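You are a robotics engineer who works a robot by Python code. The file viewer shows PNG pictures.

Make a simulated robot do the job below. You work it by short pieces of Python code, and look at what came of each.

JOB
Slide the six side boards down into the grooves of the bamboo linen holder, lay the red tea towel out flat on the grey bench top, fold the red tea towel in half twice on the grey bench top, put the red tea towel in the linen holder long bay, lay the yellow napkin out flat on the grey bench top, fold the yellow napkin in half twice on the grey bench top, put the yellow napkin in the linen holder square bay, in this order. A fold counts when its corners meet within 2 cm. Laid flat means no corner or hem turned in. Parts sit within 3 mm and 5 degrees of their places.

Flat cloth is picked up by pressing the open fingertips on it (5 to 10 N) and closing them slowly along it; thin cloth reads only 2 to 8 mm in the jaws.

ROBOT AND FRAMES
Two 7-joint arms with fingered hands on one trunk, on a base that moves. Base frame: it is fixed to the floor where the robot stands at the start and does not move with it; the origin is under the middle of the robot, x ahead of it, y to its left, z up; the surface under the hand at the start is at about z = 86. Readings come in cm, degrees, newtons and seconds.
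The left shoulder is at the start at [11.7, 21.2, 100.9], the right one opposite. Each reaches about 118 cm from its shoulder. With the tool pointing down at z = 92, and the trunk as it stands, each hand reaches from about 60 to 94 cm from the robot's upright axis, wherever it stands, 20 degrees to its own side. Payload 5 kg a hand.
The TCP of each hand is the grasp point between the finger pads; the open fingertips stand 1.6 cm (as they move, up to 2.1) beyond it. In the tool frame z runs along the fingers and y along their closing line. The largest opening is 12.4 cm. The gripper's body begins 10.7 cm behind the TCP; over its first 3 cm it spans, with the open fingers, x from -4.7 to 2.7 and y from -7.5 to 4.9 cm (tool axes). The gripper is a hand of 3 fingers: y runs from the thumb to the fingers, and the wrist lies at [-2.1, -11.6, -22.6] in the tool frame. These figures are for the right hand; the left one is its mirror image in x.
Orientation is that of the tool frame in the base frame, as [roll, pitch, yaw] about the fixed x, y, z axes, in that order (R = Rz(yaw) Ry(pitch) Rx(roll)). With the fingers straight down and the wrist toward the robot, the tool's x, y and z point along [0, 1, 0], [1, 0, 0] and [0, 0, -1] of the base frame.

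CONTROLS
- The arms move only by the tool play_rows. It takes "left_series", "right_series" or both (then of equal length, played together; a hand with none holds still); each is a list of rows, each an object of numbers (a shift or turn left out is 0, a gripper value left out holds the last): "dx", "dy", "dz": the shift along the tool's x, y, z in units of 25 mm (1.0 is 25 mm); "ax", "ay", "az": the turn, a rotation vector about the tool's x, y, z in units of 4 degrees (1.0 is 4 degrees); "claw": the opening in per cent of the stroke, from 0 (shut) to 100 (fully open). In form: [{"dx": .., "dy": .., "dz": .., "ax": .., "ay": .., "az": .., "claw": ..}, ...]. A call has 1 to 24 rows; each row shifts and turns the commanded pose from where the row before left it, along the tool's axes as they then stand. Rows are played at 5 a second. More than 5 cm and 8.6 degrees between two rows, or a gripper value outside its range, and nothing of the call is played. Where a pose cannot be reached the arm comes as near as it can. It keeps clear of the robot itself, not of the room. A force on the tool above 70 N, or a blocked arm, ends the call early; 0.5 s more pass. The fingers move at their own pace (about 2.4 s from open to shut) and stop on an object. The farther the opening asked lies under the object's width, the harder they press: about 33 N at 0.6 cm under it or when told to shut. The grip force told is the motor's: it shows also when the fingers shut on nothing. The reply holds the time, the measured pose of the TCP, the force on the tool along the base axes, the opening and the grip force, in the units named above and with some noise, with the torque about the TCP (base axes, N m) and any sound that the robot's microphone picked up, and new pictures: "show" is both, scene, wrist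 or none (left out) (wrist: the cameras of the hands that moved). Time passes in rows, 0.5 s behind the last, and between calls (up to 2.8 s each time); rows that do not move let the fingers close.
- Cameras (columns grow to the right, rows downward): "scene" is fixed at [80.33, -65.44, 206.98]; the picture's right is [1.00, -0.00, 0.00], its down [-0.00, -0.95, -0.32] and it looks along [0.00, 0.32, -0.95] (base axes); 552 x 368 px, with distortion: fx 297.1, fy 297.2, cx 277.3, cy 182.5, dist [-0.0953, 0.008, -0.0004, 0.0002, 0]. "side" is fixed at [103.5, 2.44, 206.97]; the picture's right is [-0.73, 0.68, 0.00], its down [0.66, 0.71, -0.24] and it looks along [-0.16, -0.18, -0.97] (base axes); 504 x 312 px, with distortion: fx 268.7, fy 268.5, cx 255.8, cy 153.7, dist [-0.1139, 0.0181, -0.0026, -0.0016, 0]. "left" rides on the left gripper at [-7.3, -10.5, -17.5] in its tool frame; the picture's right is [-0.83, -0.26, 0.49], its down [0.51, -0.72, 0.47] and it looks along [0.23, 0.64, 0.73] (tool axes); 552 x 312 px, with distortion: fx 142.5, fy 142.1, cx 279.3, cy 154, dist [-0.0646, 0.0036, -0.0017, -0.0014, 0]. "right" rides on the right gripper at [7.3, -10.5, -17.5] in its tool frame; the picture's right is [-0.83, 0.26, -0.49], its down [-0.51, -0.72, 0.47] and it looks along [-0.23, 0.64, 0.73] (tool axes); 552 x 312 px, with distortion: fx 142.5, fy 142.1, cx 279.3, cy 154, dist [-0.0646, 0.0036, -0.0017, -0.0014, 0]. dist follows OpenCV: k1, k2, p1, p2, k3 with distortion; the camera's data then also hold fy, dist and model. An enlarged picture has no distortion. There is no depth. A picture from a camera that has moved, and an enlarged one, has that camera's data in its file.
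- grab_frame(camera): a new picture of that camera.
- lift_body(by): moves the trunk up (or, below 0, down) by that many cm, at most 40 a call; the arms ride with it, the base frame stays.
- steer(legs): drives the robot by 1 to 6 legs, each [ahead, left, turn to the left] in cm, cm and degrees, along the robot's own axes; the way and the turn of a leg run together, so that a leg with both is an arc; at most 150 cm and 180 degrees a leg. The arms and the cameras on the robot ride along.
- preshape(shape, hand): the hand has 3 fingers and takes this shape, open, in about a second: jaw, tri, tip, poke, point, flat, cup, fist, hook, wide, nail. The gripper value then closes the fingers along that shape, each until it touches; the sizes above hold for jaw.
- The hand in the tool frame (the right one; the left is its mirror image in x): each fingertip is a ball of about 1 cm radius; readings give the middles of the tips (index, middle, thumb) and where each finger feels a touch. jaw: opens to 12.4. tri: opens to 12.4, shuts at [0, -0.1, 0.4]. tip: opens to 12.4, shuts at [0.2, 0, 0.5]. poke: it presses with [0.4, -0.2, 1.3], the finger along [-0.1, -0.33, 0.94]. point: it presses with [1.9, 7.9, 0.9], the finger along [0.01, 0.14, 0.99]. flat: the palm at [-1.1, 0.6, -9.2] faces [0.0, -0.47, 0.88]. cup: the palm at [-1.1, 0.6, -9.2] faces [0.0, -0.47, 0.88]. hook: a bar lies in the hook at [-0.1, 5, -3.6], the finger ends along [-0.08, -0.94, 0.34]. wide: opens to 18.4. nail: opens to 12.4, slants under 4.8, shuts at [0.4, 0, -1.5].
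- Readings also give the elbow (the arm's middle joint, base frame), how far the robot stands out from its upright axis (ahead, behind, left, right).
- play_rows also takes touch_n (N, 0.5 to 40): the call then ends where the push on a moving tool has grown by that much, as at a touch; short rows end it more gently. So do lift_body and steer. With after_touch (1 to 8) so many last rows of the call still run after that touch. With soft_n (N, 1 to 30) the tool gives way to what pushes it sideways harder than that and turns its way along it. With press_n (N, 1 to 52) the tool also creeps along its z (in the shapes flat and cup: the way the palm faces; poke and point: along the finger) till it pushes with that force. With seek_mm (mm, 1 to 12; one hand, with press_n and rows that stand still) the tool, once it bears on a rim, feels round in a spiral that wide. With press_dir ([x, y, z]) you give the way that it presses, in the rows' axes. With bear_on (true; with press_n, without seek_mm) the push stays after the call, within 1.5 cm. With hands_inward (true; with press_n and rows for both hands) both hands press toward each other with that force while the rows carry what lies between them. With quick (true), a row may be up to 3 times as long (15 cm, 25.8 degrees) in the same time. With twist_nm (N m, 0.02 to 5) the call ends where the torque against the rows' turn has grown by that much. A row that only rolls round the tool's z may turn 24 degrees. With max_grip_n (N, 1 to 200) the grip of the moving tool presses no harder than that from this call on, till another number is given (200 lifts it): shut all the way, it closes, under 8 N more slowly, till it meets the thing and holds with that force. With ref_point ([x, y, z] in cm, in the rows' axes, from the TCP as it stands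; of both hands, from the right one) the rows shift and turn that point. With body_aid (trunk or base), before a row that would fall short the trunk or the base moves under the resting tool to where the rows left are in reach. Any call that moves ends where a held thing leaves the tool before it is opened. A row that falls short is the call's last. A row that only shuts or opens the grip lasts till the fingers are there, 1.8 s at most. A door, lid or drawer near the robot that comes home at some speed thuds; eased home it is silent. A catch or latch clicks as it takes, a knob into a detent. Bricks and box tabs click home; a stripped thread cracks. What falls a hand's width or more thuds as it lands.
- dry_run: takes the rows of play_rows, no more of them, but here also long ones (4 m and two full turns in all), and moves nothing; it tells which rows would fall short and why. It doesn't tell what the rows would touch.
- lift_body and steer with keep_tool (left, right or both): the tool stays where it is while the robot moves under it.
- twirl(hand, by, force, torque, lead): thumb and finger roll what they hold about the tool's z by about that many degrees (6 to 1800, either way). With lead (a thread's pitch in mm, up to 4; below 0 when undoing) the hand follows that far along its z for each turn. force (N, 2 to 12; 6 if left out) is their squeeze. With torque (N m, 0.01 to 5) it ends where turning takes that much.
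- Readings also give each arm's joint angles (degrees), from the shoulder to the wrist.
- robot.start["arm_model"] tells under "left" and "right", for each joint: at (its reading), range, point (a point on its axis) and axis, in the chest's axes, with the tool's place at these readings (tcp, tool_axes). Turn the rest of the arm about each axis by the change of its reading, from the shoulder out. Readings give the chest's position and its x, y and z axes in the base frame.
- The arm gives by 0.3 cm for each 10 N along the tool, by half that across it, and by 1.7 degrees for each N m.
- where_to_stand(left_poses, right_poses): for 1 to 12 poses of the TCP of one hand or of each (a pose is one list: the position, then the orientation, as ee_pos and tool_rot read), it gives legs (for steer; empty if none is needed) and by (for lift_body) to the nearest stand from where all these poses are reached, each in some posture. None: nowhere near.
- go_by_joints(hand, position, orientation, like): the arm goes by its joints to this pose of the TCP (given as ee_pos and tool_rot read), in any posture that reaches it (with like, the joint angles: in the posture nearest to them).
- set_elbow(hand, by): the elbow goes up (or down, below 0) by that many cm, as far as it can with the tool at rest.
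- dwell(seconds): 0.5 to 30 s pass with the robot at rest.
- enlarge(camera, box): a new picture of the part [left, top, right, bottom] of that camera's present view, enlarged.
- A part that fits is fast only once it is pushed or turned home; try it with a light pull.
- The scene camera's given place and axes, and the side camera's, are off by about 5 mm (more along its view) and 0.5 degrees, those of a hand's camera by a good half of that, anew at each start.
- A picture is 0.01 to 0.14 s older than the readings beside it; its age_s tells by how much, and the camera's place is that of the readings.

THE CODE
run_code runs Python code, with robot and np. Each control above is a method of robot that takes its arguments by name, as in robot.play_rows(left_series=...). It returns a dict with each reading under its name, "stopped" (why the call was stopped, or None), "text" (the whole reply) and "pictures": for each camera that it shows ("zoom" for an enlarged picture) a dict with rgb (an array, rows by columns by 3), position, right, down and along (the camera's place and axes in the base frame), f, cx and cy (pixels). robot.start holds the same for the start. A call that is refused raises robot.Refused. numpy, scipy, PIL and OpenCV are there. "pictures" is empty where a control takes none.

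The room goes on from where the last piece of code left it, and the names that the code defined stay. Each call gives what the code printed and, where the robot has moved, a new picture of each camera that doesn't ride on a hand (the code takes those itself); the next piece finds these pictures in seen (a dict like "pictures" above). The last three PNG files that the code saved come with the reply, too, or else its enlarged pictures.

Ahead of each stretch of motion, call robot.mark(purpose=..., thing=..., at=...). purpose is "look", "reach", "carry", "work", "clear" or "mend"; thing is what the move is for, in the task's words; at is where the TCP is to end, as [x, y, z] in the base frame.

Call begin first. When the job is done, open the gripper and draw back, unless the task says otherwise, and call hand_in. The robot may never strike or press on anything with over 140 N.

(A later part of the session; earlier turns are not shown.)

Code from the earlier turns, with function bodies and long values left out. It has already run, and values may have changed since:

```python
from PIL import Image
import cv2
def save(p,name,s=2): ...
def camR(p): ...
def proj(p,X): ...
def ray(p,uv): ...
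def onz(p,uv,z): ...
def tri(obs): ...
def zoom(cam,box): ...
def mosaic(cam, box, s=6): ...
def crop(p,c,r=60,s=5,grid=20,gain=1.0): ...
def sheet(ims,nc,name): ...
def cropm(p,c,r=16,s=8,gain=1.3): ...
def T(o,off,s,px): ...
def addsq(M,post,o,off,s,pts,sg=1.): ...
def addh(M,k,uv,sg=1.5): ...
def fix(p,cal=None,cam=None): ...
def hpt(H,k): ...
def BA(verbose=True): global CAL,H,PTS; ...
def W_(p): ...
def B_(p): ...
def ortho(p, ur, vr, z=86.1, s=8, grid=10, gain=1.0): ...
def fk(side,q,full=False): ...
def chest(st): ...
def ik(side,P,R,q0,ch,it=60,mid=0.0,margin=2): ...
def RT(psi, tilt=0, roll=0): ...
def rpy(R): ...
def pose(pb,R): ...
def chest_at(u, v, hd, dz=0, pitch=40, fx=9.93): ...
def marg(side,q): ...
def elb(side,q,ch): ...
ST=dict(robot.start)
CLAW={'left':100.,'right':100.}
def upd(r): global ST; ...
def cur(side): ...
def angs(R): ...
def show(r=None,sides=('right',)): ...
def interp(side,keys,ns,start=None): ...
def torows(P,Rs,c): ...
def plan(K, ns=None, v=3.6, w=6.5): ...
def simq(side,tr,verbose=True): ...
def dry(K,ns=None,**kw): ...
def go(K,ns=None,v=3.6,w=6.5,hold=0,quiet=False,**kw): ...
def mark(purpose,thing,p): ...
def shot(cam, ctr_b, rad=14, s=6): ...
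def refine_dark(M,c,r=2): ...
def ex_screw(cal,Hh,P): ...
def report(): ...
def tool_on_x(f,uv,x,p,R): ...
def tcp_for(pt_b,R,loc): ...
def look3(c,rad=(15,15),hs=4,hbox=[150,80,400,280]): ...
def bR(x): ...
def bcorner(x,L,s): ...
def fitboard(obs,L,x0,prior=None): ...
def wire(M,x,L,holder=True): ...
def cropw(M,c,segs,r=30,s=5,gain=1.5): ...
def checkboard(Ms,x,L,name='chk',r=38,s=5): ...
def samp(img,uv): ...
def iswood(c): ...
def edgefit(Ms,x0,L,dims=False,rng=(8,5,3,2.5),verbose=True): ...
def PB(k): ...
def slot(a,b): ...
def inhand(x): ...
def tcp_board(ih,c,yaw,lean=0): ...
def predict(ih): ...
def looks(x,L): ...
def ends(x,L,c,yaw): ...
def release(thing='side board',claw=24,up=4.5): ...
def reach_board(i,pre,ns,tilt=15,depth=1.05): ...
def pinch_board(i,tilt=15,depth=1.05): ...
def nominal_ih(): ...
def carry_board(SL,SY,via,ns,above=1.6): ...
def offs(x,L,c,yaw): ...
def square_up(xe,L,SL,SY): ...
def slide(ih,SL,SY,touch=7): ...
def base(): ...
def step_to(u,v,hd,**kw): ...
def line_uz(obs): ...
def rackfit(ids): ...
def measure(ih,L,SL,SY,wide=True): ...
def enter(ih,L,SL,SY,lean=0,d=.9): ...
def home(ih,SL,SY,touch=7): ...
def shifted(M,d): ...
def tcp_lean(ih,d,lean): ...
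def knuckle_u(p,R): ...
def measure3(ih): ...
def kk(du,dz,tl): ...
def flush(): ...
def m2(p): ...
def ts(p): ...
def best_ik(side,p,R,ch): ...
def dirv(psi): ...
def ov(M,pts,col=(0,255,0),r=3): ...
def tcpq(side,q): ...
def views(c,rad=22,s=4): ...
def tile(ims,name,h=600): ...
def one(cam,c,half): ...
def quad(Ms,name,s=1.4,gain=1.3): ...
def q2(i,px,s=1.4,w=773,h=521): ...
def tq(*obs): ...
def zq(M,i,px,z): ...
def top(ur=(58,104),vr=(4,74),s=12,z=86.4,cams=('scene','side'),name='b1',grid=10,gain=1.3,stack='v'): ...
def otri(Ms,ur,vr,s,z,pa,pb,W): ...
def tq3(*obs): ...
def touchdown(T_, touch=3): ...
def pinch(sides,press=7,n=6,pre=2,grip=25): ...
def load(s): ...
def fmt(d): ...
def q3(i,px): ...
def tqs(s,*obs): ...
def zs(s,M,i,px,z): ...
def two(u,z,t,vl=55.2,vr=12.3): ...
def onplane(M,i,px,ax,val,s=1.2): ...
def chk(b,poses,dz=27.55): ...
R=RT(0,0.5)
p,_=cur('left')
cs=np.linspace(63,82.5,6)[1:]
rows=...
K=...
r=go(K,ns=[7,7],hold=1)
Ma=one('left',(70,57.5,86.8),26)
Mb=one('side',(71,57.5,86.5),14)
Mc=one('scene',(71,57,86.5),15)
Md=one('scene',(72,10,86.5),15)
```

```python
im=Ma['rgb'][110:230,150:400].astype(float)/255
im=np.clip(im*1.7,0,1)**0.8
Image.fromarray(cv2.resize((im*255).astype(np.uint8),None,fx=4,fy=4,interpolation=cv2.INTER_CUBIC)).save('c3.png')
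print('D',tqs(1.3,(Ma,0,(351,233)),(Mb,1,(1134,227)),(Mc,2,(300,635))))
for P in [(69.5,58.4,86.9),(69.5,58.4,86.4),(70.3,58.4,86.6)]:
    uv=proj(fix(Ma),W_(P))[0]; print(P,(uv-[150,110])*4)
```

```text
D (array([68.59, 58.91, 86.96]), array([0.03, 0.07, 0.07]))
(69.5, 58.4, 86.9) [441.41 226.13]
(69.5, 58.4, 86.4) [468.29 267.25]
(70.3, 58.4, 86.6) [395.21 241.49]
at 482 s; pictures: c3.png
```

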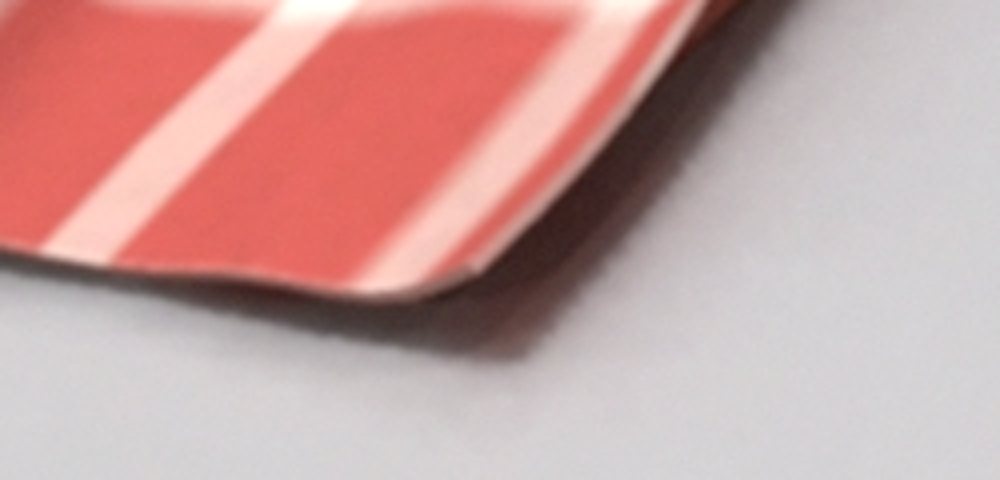

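```python
R=RT(90,0.2)
mark('reach','red tea towel',(76.9,34.0,87.7))
r=go({'right':[((76.9,34.0,88.8),R,None),((76.9,34.0,87.4),R,None)]},ns=[2,4],touch_n=3,quiet=True)
r=upd(robot.play_rows(right_series=[{'dx':0.}]*5,press_n=8)); print(load('right')); show(None,('right',))
```

```text
{'N': np.float64(6.6), 'Fy': np.float64(-0.4), 'y': np.float64(-1.27), 'x': np.float64(-0.65), 'tilt': np.float64(-0.0), 'w': 4.49, 'z': np.float64(87.74), 'tips': [[3.23, 0.49], [3.21, 0.52], [-3.31, 0.52]]}
right t 485.7 p [77.04 33.97 87.74] psi/tilt/roll [90.1 -0.  -0.2] F [-0.94 -1.44  6.7 ] T [-0.09 -0.05  0.  ] w 4.49 gf 0.0
   tips [[0.8, 3.23, 0.49], [-1.61, 3.21, 0.52], [0.0, -3.31, 0.52]] q [77.2, 19.5, -47.4, 68.9, 74.8, -75.0, -47.3] elbow [ 46.09  -6.01 104.61]
at 486 s; pictures: scene, side
```

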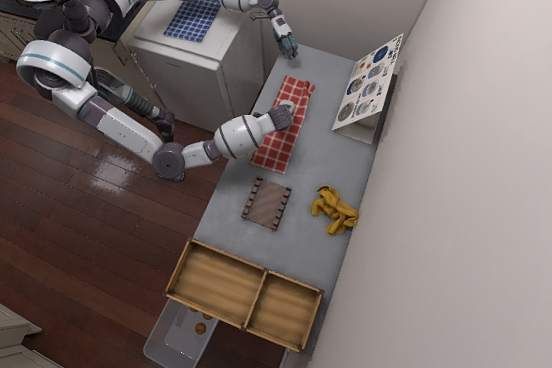

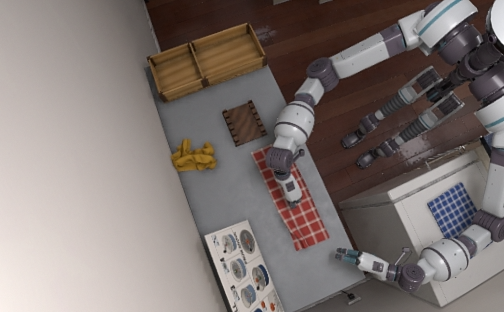

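```python
mark('work','red tea towel',(77,34.0,87.7))
rows=[{'ax':0.06}]+[{'claw':float(c)} for c in np.linspace(36,0,11)[1:]]+[{'dx':0.}]*2
r=upd(robot.play_rows(right_series=rows,press_n=8,max_grip_n=15)); show(r,('right',))
if r['stopped'] or ST['right_finger_force']<9:
    CLAW['right']=max(0,ST['right_grip_width']/12.4*100-2) if ST['right_finger_force']<3 else 0.
    pinch(('right',),press=8,n=5,pre=0,grip=15)
CLAW['right']=0.
Ms=top((60,96),(4,64),s=11,stack='h',name='c1',grid=5)
Ma=one('right',(77,34,87),70); Mb=one('left',(75,36,87),26); Mc=one('left',(70,55,86.8),26); Md=one('scene',(72,12,86.5),15)
quad([Ma,Mb,Mc,Md],'c2',s=1.3)
```

```text
| right joints allow a turn about the tool's z of: [140.0, -70.0]
right t 489.6 p [77.04 34.01 87.65] psi/tilt/roll [90.1  0.1  0.2] F [1.85 1.04 9.5 ] T [ 0.05  0.03 -0.01] w 1.1 gf 14.9
   tips [[0.84, 1.37, 0.45], [-1.67, 1.2, 0.39], [0.2, -0.92, 0.04]] q [77.2, 19.3, -47.3, 68.5, 75.0, -75.0, -47.5] elbow [ 46.06  -6.03 104.33]
tile 718 484 scale 1.3
at 490 s; pictures: scene, side, c1.png, c2.png
```

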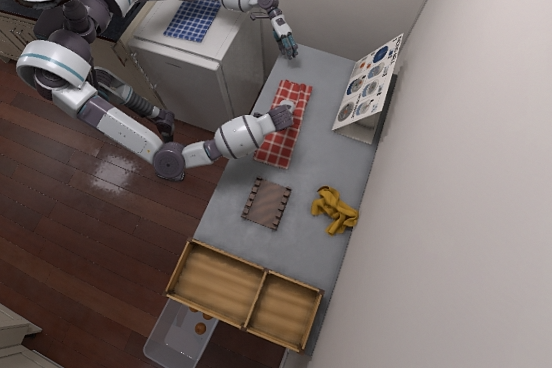

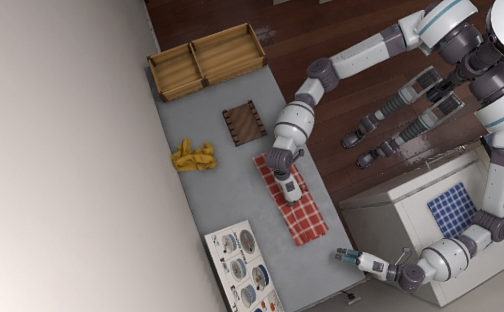

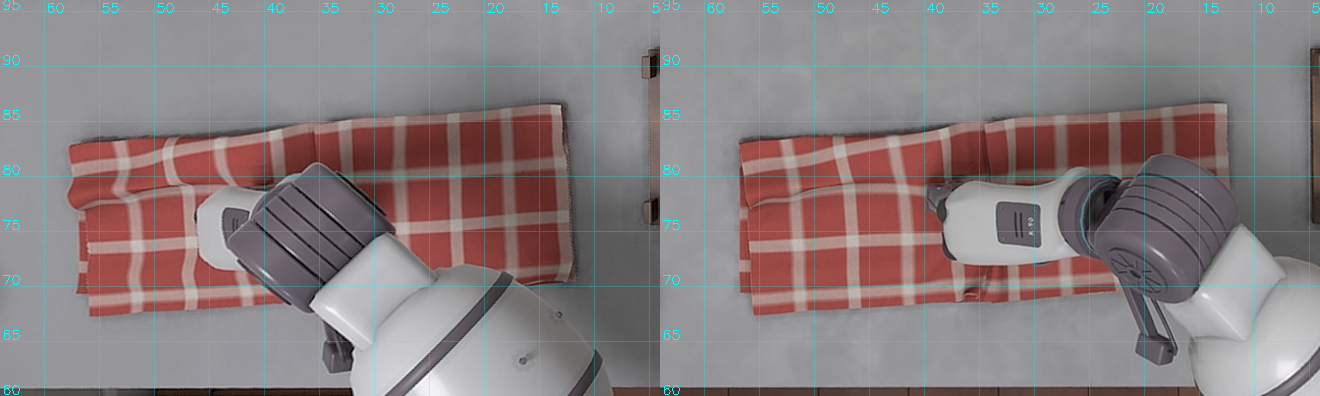

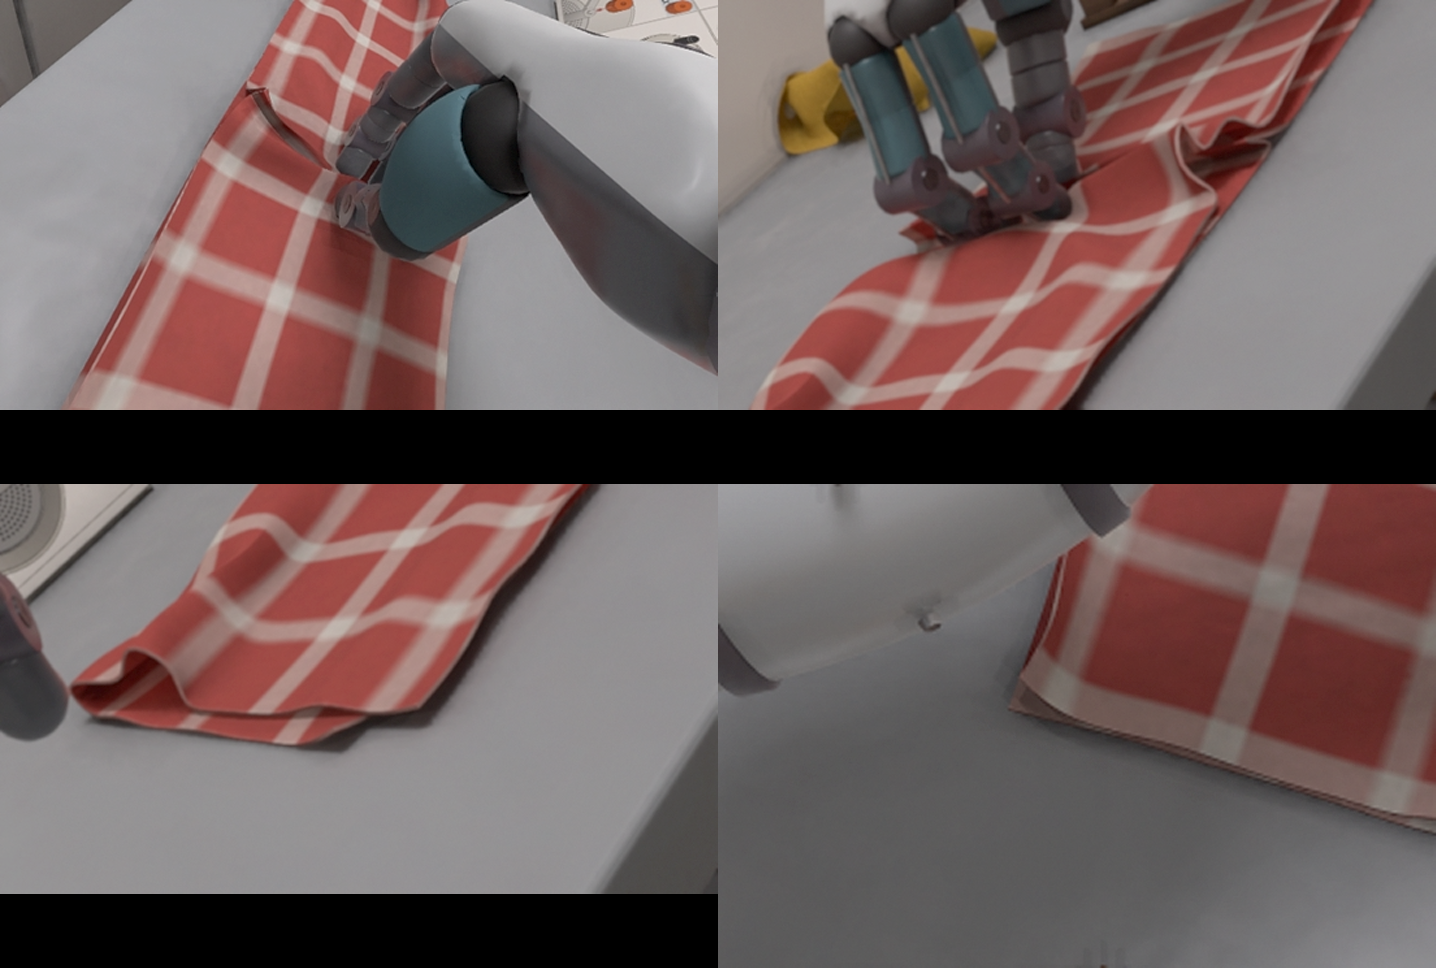

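```python
mark('work','red tea towel',(73,32,113.5))
K={'right':[((77,34,91),RT(90,0),None),((76,33.5,103),RT(90,2),None),((74,32.5,113.5),RT(88,6),None)]}
r=go(K,ns=[4,8,8],hold=6)
p,_=cur('right')
Ma=one('left',p+[0,0,-13],62); Mb=one('right',p+[0,0,-12],70); Mc=one('scene',p+[0,0,-12],30); Md=one('side',p+[0,0,-12],28)
quad([Ma,Mb,Mc,Md],'c2',s=1.3)
```

```text
| right joints allow a turn about the tool's z of: [200.0, -130.0]
right t 495.4 p [ 73.97  32.54 112.88] psi/tilt/roll [88.07  5.4   0.3 ] F [-0.19 -0.61  0.2 ] T [-0.03  0.02  0.  ] w 0.91 gf 15.0
   tips [[0.85, 1.22, 0.46], [-1.51, 1.03, 0.29], [0.03, -0.8, 0.13]] q [87.4, 23.5, -39.6, 83.3, 81.5, -87.0, -30.7] elbow [ 49.45  -8.95 111.94]
tile 718 484 scale 1.3
at 496 s; pictures: scene, side, c2.png
```

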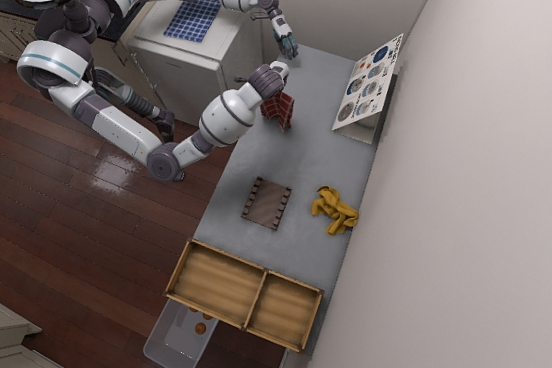

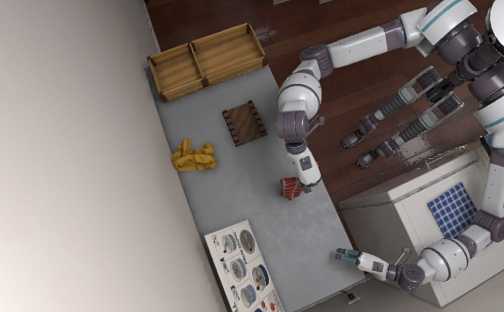

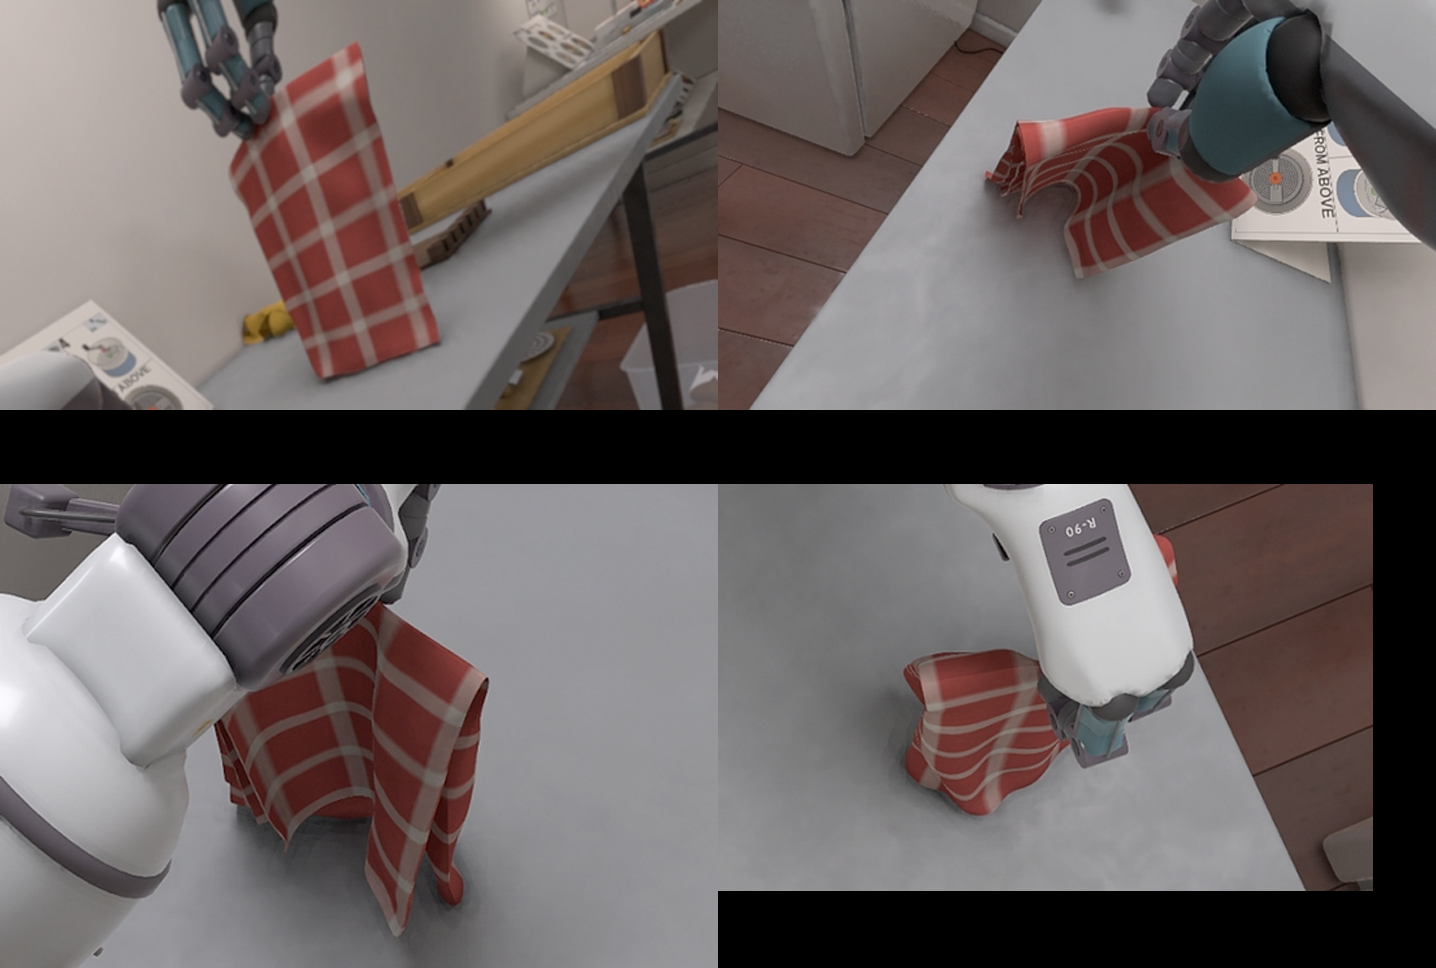

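```python
K={'right':[((64,30.5,112.8),RT(50,9),None),((55.5,29,111),RT(5,11),None),((55.3,29,104.5),RT(0,7),None)]}
dry(K,ns=[8,9,6])
```

```text
ns [8 9 6]
right sim: max err 0.00 min margin 11 elbow zmin 113 end q [114.  35. -96. 130.  45. -98. 105.] elbow [ 50.32 -16.3  129.11]
every row is in reach
right fingertips at the last pose, as now bent (base frame): [[63.6, 7.4, 104.2], [62.6, 5.3, 104.3], [61.4, 7.3, 104.3]]
at 496 s; pictures: scene, side
```

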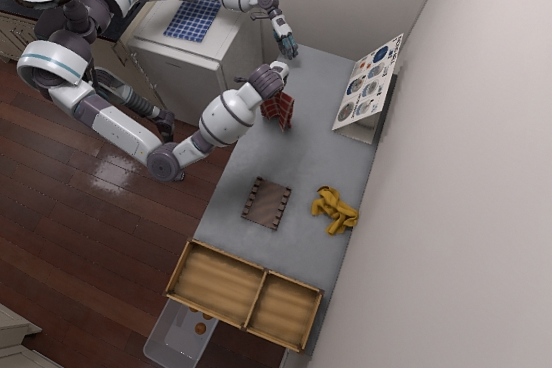

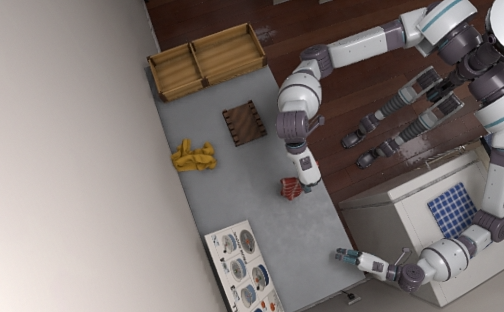

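```python
mark('work','red tea towel',(55,29,111))
K={'right':[((64,30.5,113),RT(50,9),None),((55,29,111.5),RT(0,10),None)]}
r=go(K,ns=[9,10],hold=5)
p,_=cur('right')
Ma=one('left',p+[0,0,-13],62); Mb=one('right',p+[0,0,-12],70); Mc=one('scene',p+[0,0,-12],30); Md=one('side',p+[0,0,-12],28)
quad([Ma,Mb,Mc,Md],'c2',s=1.3)
```

```text
| right joints allow a turn about the tool's z of: [60.0, -270.0]
right t 500.7 p [ 54.95  28.89 111.44] psi/tilt/roll [ 0.08 10.2   0.1 ] F [-0.14  0.37 -0.7 ] T [-0.05 -0.04  0.05] w 0.9 gf 15.1
   tips [[0.85, 1.22, 0.46], [-1.51, 1.03, 0.29], [-0.1, -0.8, 0.07]] q [96.1, 31.8, -69.3, 131.8, 36.9, -115.3, 88.8] elbow [ 49.65 -14.22 118.28]
tile 718 484 scale 1.3
at 501 s; pictures: scene, side, c2.png
```

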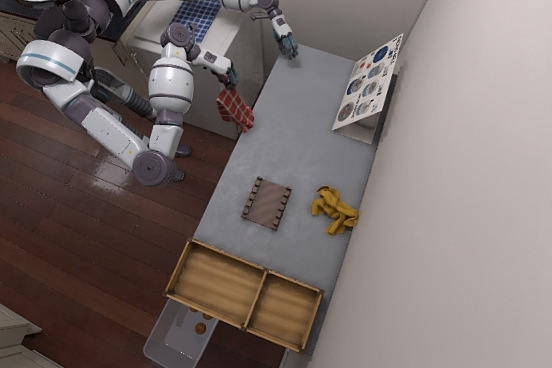

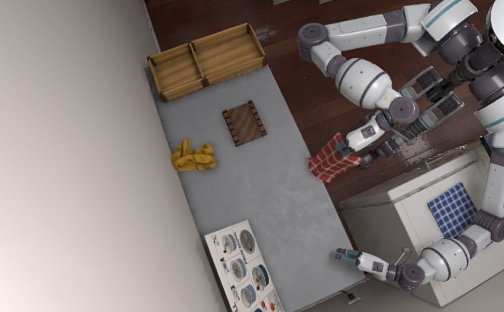

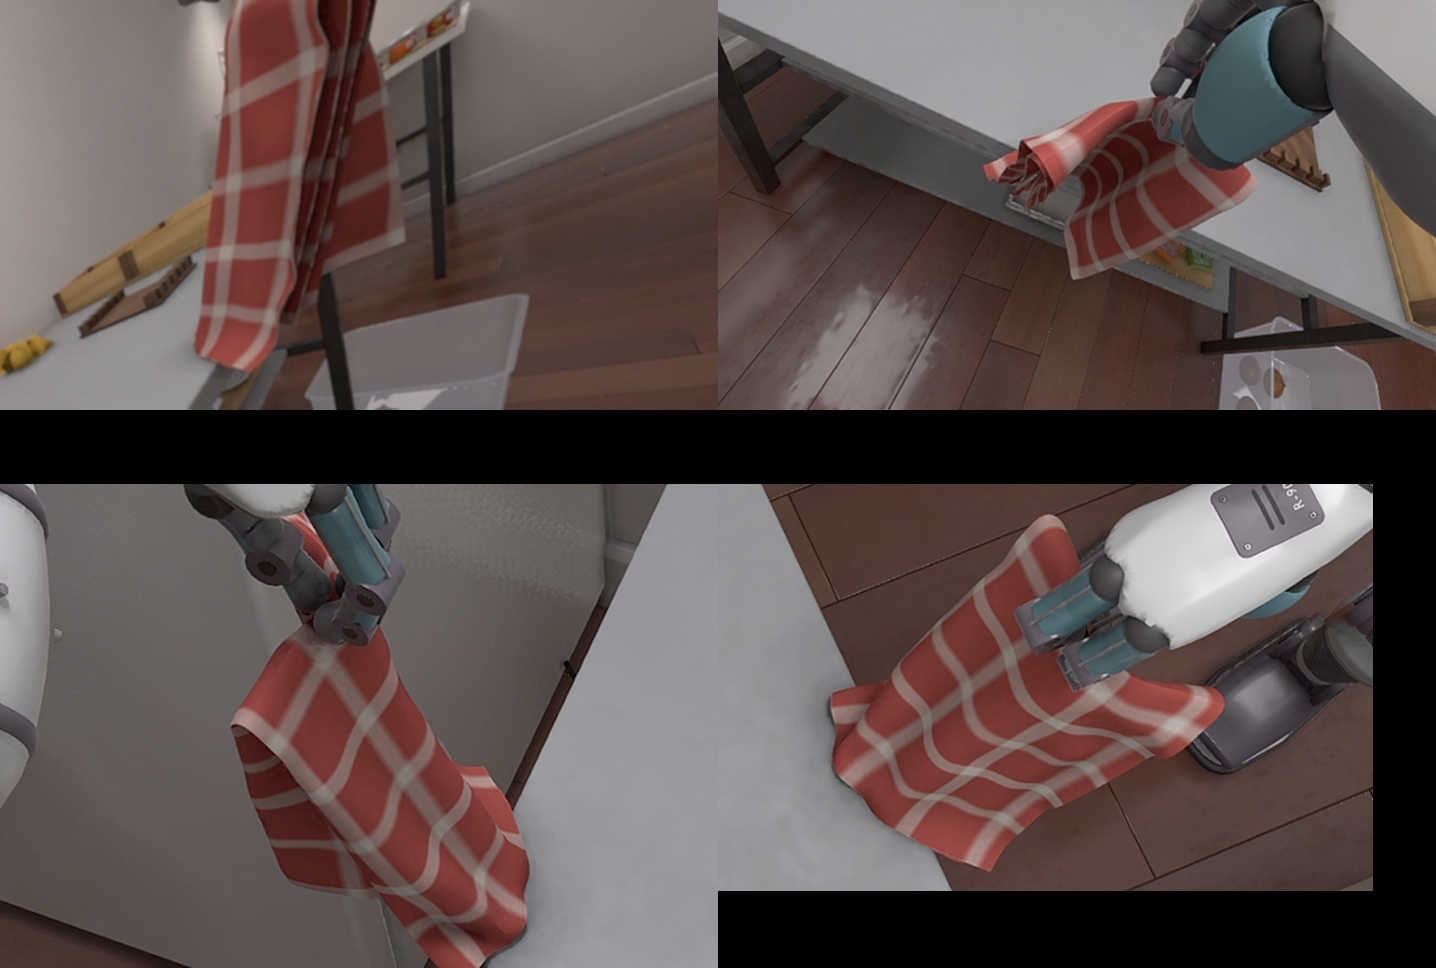

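```python
mark('work','red tea towel',(48,29,111.4))
b=base(); r=step_to(b[0]-7,b[1],b[2]); r=upd(robot.dwell(seconds=1.0)); show(r,('right','left'))
p,_=cur('right')
Ma=one('left',p+[0,0,-13],62); Mb=one('right',p+[0,0,-12],70); Mc=one('scene',p+[0,0,-12],30); Md=one('side',p+[0,0,-12],28)
quad([Ma,Mb,Mc,Md],'c2',s=1.3)
```

```text
leg [-6.9  1.4  0. ] base [-11.76  18.84  11.3 ]
right t 503.8 p [ 48.19  28.88 111.49] psi/tilt/roll [ 0.08 10.2   0.1 ] F [-0.28 -0.11  0.1 ] T [-0.01  0.03  0.  ] w 0.9 gf 15.0
   tips [[0.85, 1.22, 0.46], [-1.51, 1.03, 0.29], [-0.12, -0.78, 0.05]] q [96.1, 31.8, -69.3, 131.8, 36.9, -115.3, 88.8] elbow [ 42.83 -14.31 118.33]
left t 503.8 p [59.15 67.08 92.8 ] psi/tilt/roll [-37.84  29.9   -0.12] F [-0.54  0.01  0.7 ] T [0.01 0.03 0.  ] w 5.92 gf 0.0
   tips [[-0.77, 3.95, 0.52], [1.55, 3.99, 0.46], [0.06, -4.01, 0.37]] q [51.0, 51.8, -25.3, 87.5, 105.3, -46.0, -54.3] elbow [ -0.6   80.35 103.45]
tile 718 484 scale 1.3
at 504 s; pictures: scene, side, c2.png
```

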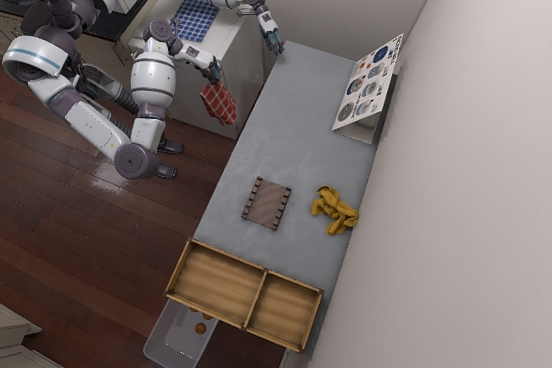

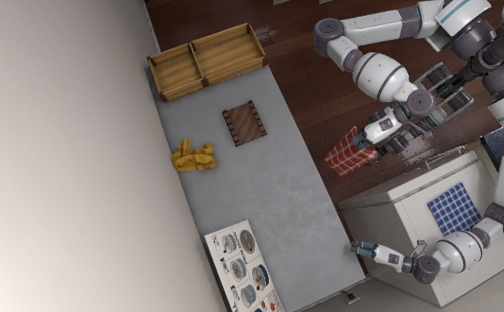

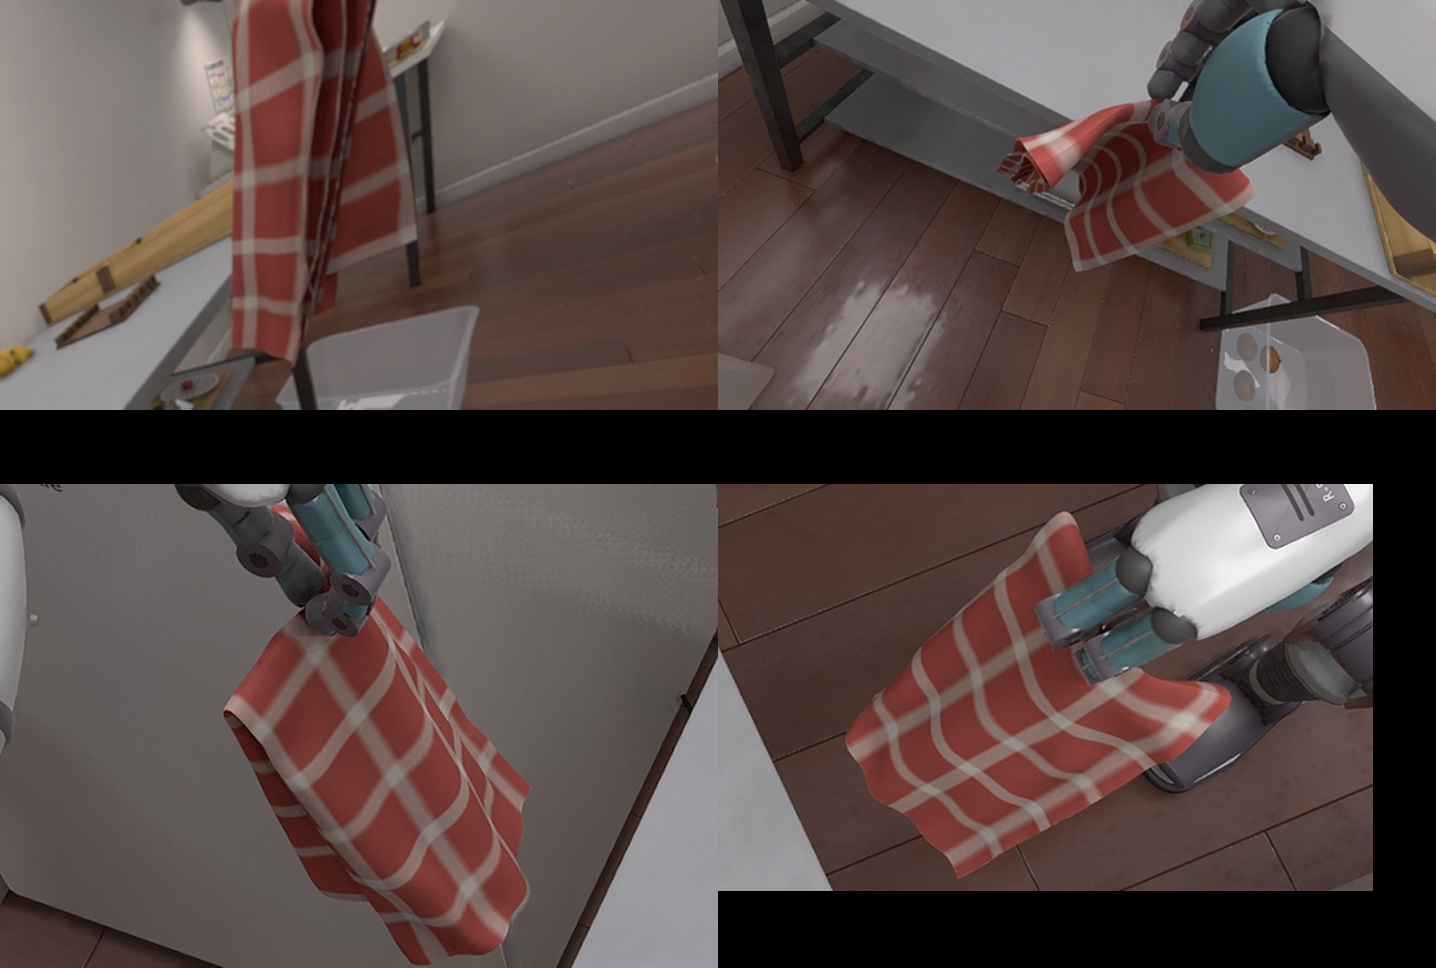

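```python
K={'right':[((51,27,103),RT(0,8),None),((60,25.5,99.5),RT(0,3),None),((71,24.5,96.5),RT(0,-2),None),((80.5,24,92.3),RT(0,-7),None),((88,24,89.3),RT(0,-10),None)]}
dry(K,ns=[6,6,6,6,7])
```

```text
ns [6 6 6 6 7]
right sim: max err 0.00 min margin 5 elbow zmin 118 end q [ 98.  19. -78.  49.  56. -66.  45.] elbow [ 44.64  -3.79 117.67]
every row is in reach
right fingertips at the last pose, as now bent (base frame): [[92.0, -8.9, 88.6], [91.1, -11.0, 88.7], [90.0, -9.1, 89.2]]
at 507 s; pictures: scene, side
```

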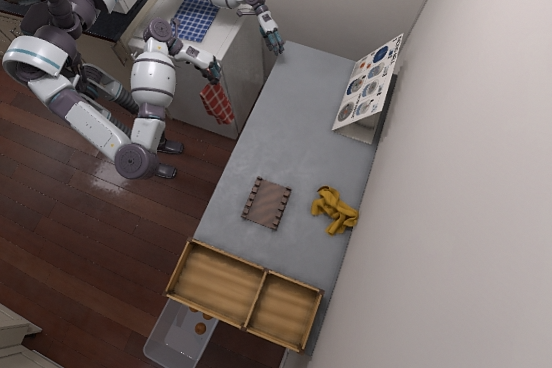

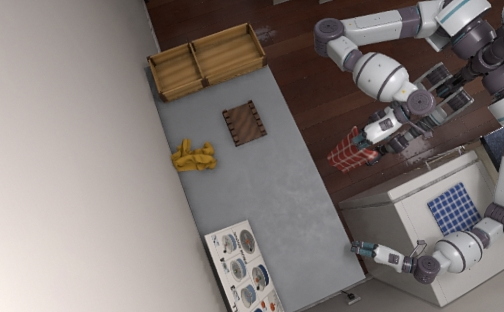

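```python
mark('work','red tea towel',(90,25,89.3))
K={'right':[((50.5,26,103),RT(0,8),None),((60,25,99.5),RT(0,3),None),((71,25,96.5),RT(0,-2),None),((81.5,25,92.3),RT(0,-7),None),((90,25,89.3),RT(0,-10),None)]}
r=go(K,ns=[6,6,6,6,7],hold=1)
Ms=top((58,98),(10,42),s=16,stack='h',name='c1',grid=5)
Mb=one('right',(76,26,87),100); Mc=one('left',(72,30,87),30); Md=one('side',(70,30,87),18);Ma=one('scene',(78,22,87),26)
quad([Ma,Mb,Mc,Md],'c2',s=1.3)
```

```text
| right joints allow a turn about the tool's z of: [30.0, -40.0]
right t 514.2 p [89.78 25.03 89.14] psi/tilt/roll [ 0.23 -9.8   0.2 ] F [ 0.05 -0.41  0.3 ] T [-0.02  0.02 -0.01] w 0.9 gf 14.6
   tips [[0.85, 1.22, 0.46], [-1.51, 1.03, 0.29], [0.01, -0.85, 0.06]] q [96.9, 14.6, -73.4, 40.5, 53.8, -64.9, 39.9] elbow [ 44.46  -0.02 116.99]
tile 718 484 scale 1.3
at 514 s; pictures: scene, side, c1.png, c2.png
```

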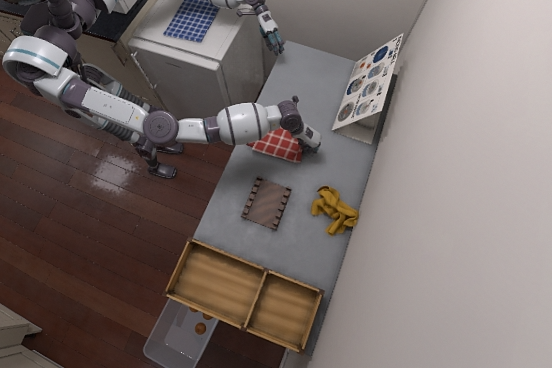

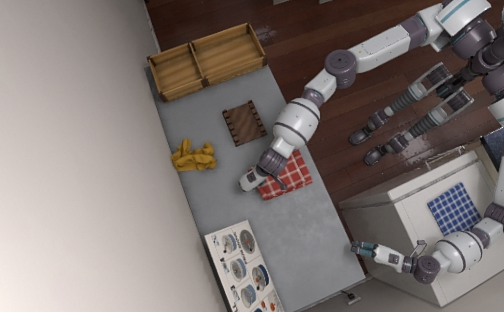

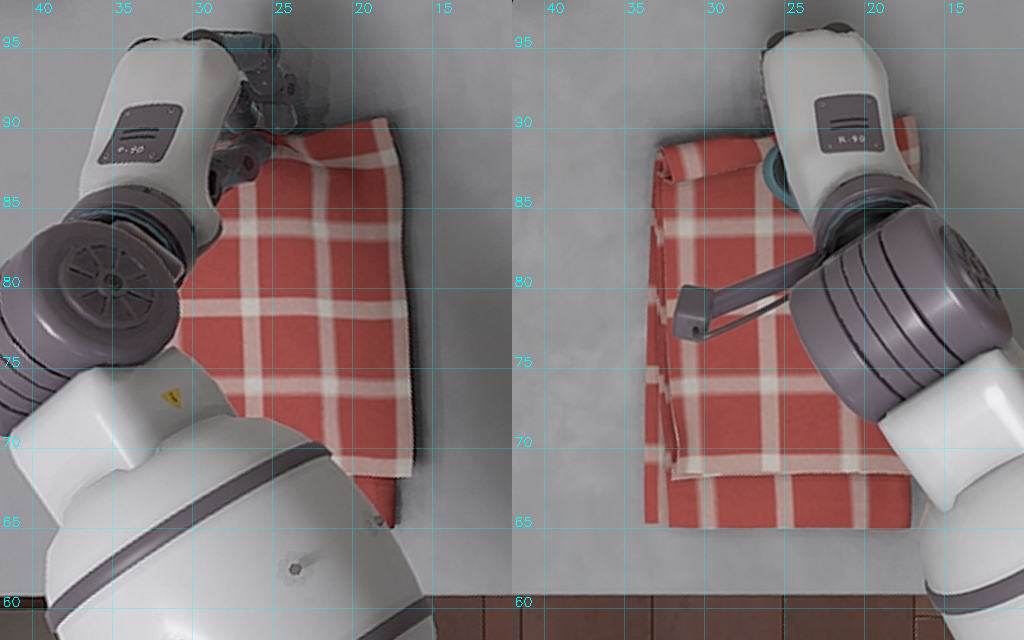

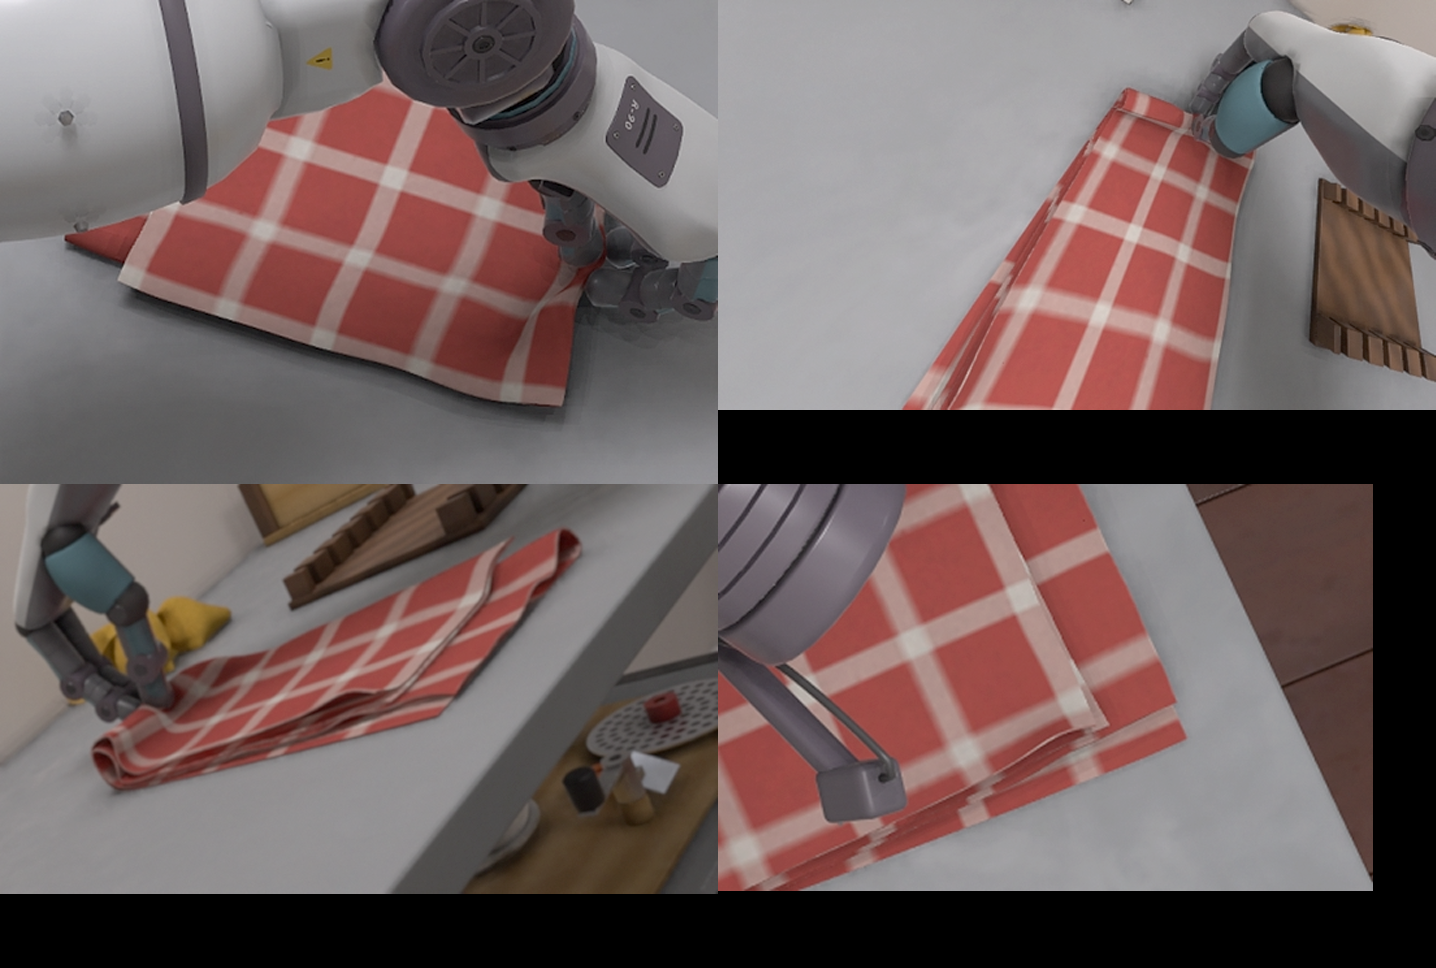

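```python
Ma=one('left',(68,32,87),26); Mb=one('side',(68,31,87),13)
Ma2=zoom('left',[int(x) for x in (lambda c:[c[0]-23,c[1]-13,c[0]+23,c[1]+13])(proj(robot.grab_frame(camera='left')['pictures']['left'],W_((68,32.5,87)))[0])]); Ma2['cam']='left'
quad([Ma2,Mb],'c2',s=1.3)
```

```text
tile 718 484 scale 1.3
at 514 s; pictures: c2.png
```

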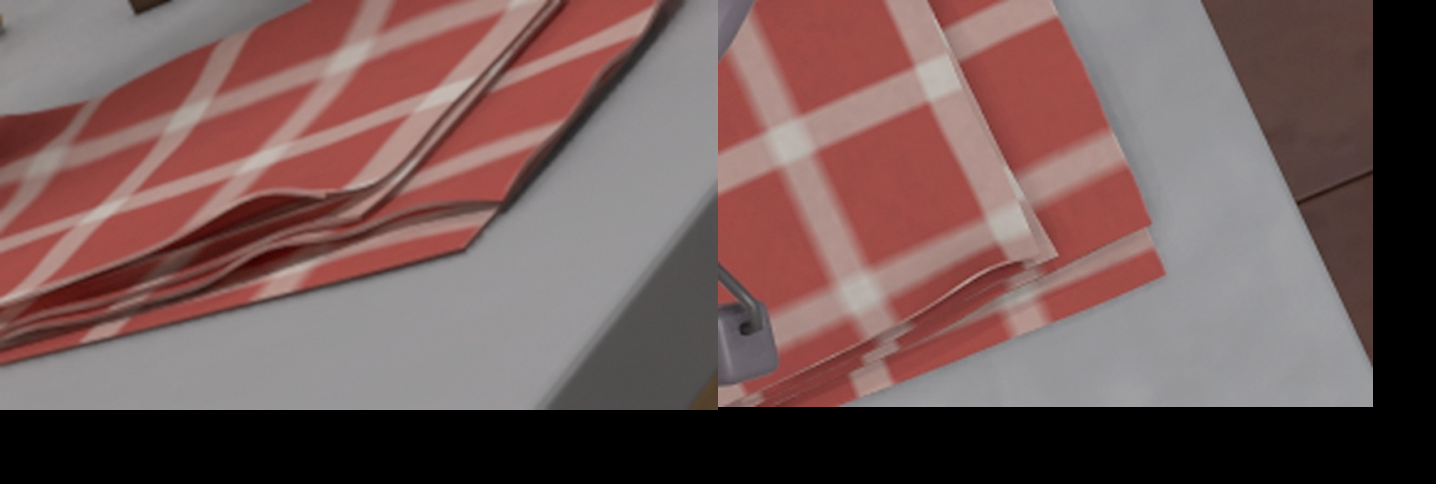

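```python
for n,a,b in [('A',(328,196),(1036,260)),('B',(360,217),(1057,255)),('C',(503,203),(1151,226)),('D',(464,250),(1166,274))]:
    print(n,tqs(1.3,(Ma2,0,a),(Mb,1,b)))
```

```text
A (array([68.77, 31.96, 87.32]), array([0.1, 0.1]))
B (array([68.09, 32.08, 86.73]), array([0., 0.]))
C (array([65.01, 32.29, 86.25]), array([0.03, 0.03]))
D (array([65.18, 33.76, 86.09]), array([0., 0.]))
at 514 s; pictures: none, as the robot has not moved
```

```python
mark('mend','red tea towel',(64,25.4,109.8))
K={'right':[((84,25,94.7),RT(0,-5),None),((76,25,102.3),RT(0,0),None),((68.5,25.2,108.8),RT(0,5),None),((65,25.4,109.6),RT(0,6),None)]}
r=go(K,ns=[6,6,6,4],hold=3)
Ma=one('left',(66,27,95),52); Mb=one('right',(65,27,90),60); Mc=one('scene',(66,22,92),28); Md=one('side',(66,28,90),22)
quad([Ma,Mb,Mc,Md],'c2',s=1.3)
```

```text
| right joints allow a turn about the tool's z of: [100.0, -230.0]
right t 519.7 p [ 65.17  25.6  109.75] psi/tilt/roll [-0.12  5.5   0.2 ] F [-0.3  -0.33 -0.6 ] T [-0.02 -0.02  0.  ] w 0.9 gf 15.1
   tips [[0.85, 1.22, 0.46], [-1.51, 1.03, 0.29], [0.04, -0.78, 0.09]] q [101.9, 37.9, -74.1, 110.1, 43.2, -93.1, 76.5] elbow [ 41.97 -19.14 122.25]
tile 718 484 scale 1.3
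at 520 s; pictures: scene, side, c2.png
```

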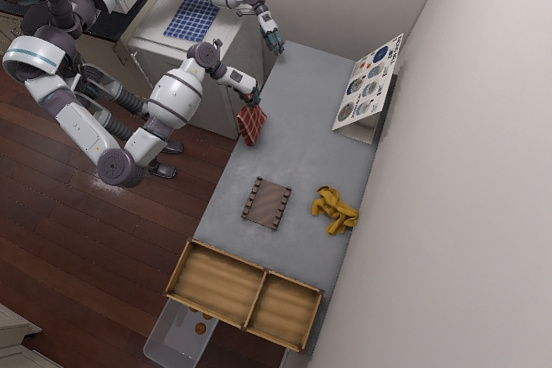

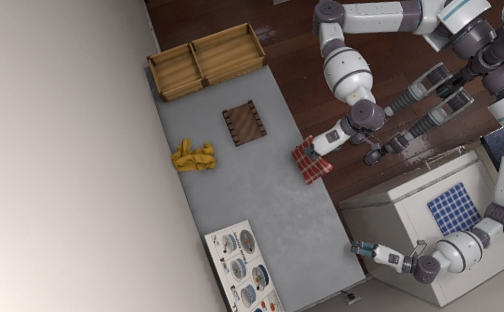

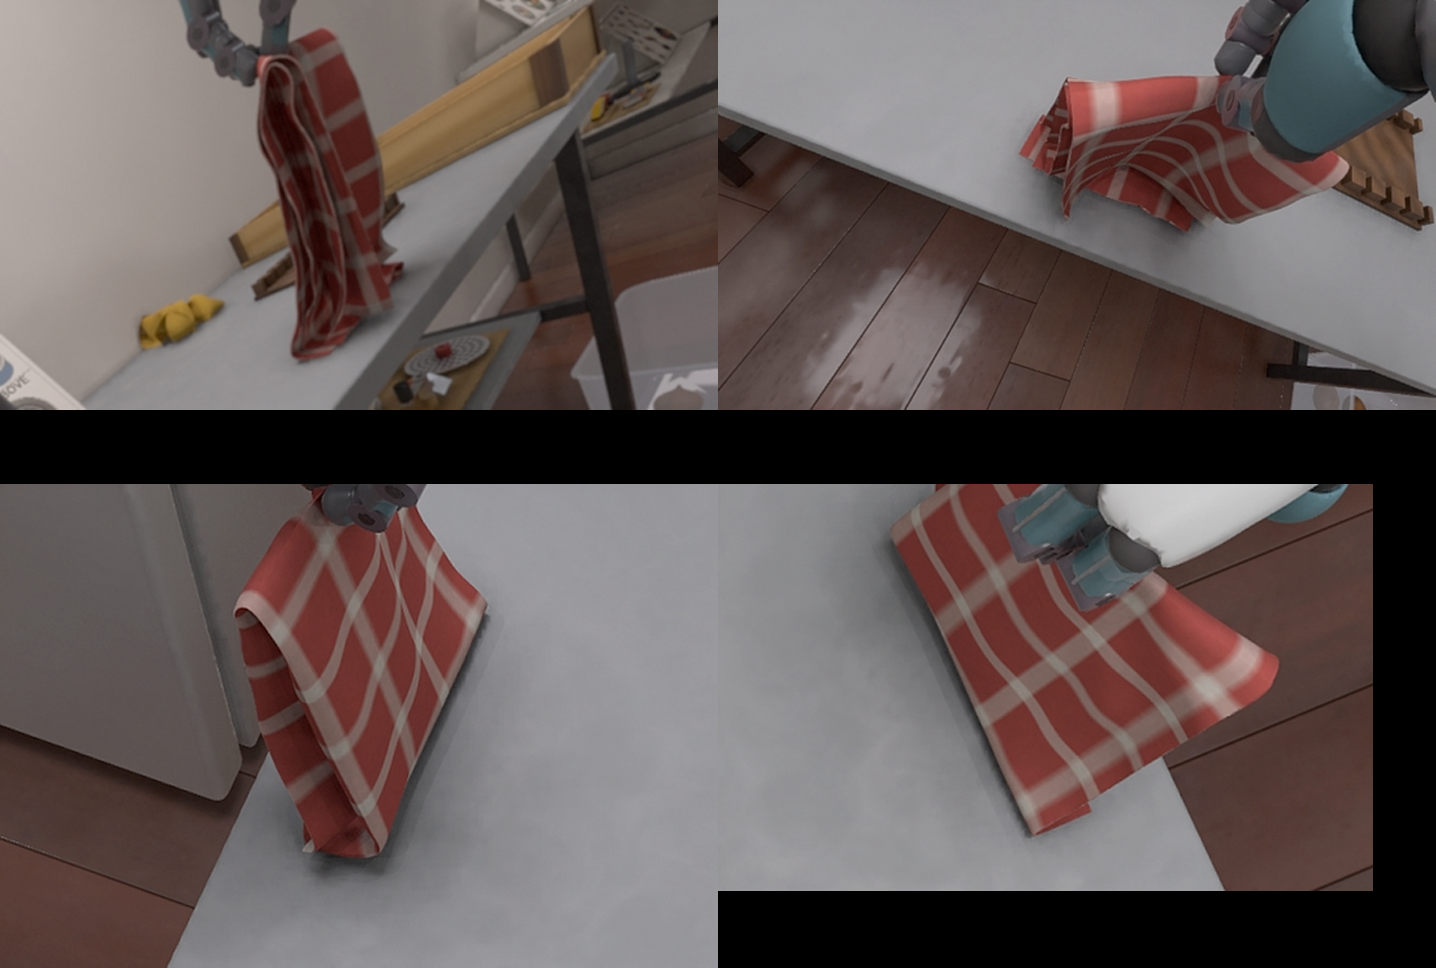

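```python
r=go({'right':[((59.8,25.7,109.5),RT(0,4),None)]},ns=[6],hold=3)
Ma=one('left',(64,27,95),52); Mb=one('right',(63,27,90),60); Mc=one('scene',(64,22,92),28); Md=one('side',(64,28,90),22)
quad([Ma,Mb,Mc,Md],'c2',s=1.3)
```

```text
| right joints allow a turn about the tool's z of: [90.0, -240.0]
right t 522.5 p [ 59.74  25.67 109.41] psi/tilt/roll [ 0.01  4.2  -0.2 ] F [0.17 0.39 0.2 ] T [0.02 0.02 0.  ] w 0.9 gf 15.3
   tips [[0.85, 1.22, 0.46], [-1.51, 1.03, 0.29], [0.04, -0.78, 0.09]] q [101.8, 38.6, -74.2, 117.0, 44.8, -97.9, 80.7] elbow [ 41.71 -19.43 122.15]
tile 718 484 scale 1.3
at 523 s; pictures: scene, side, c2.png
```

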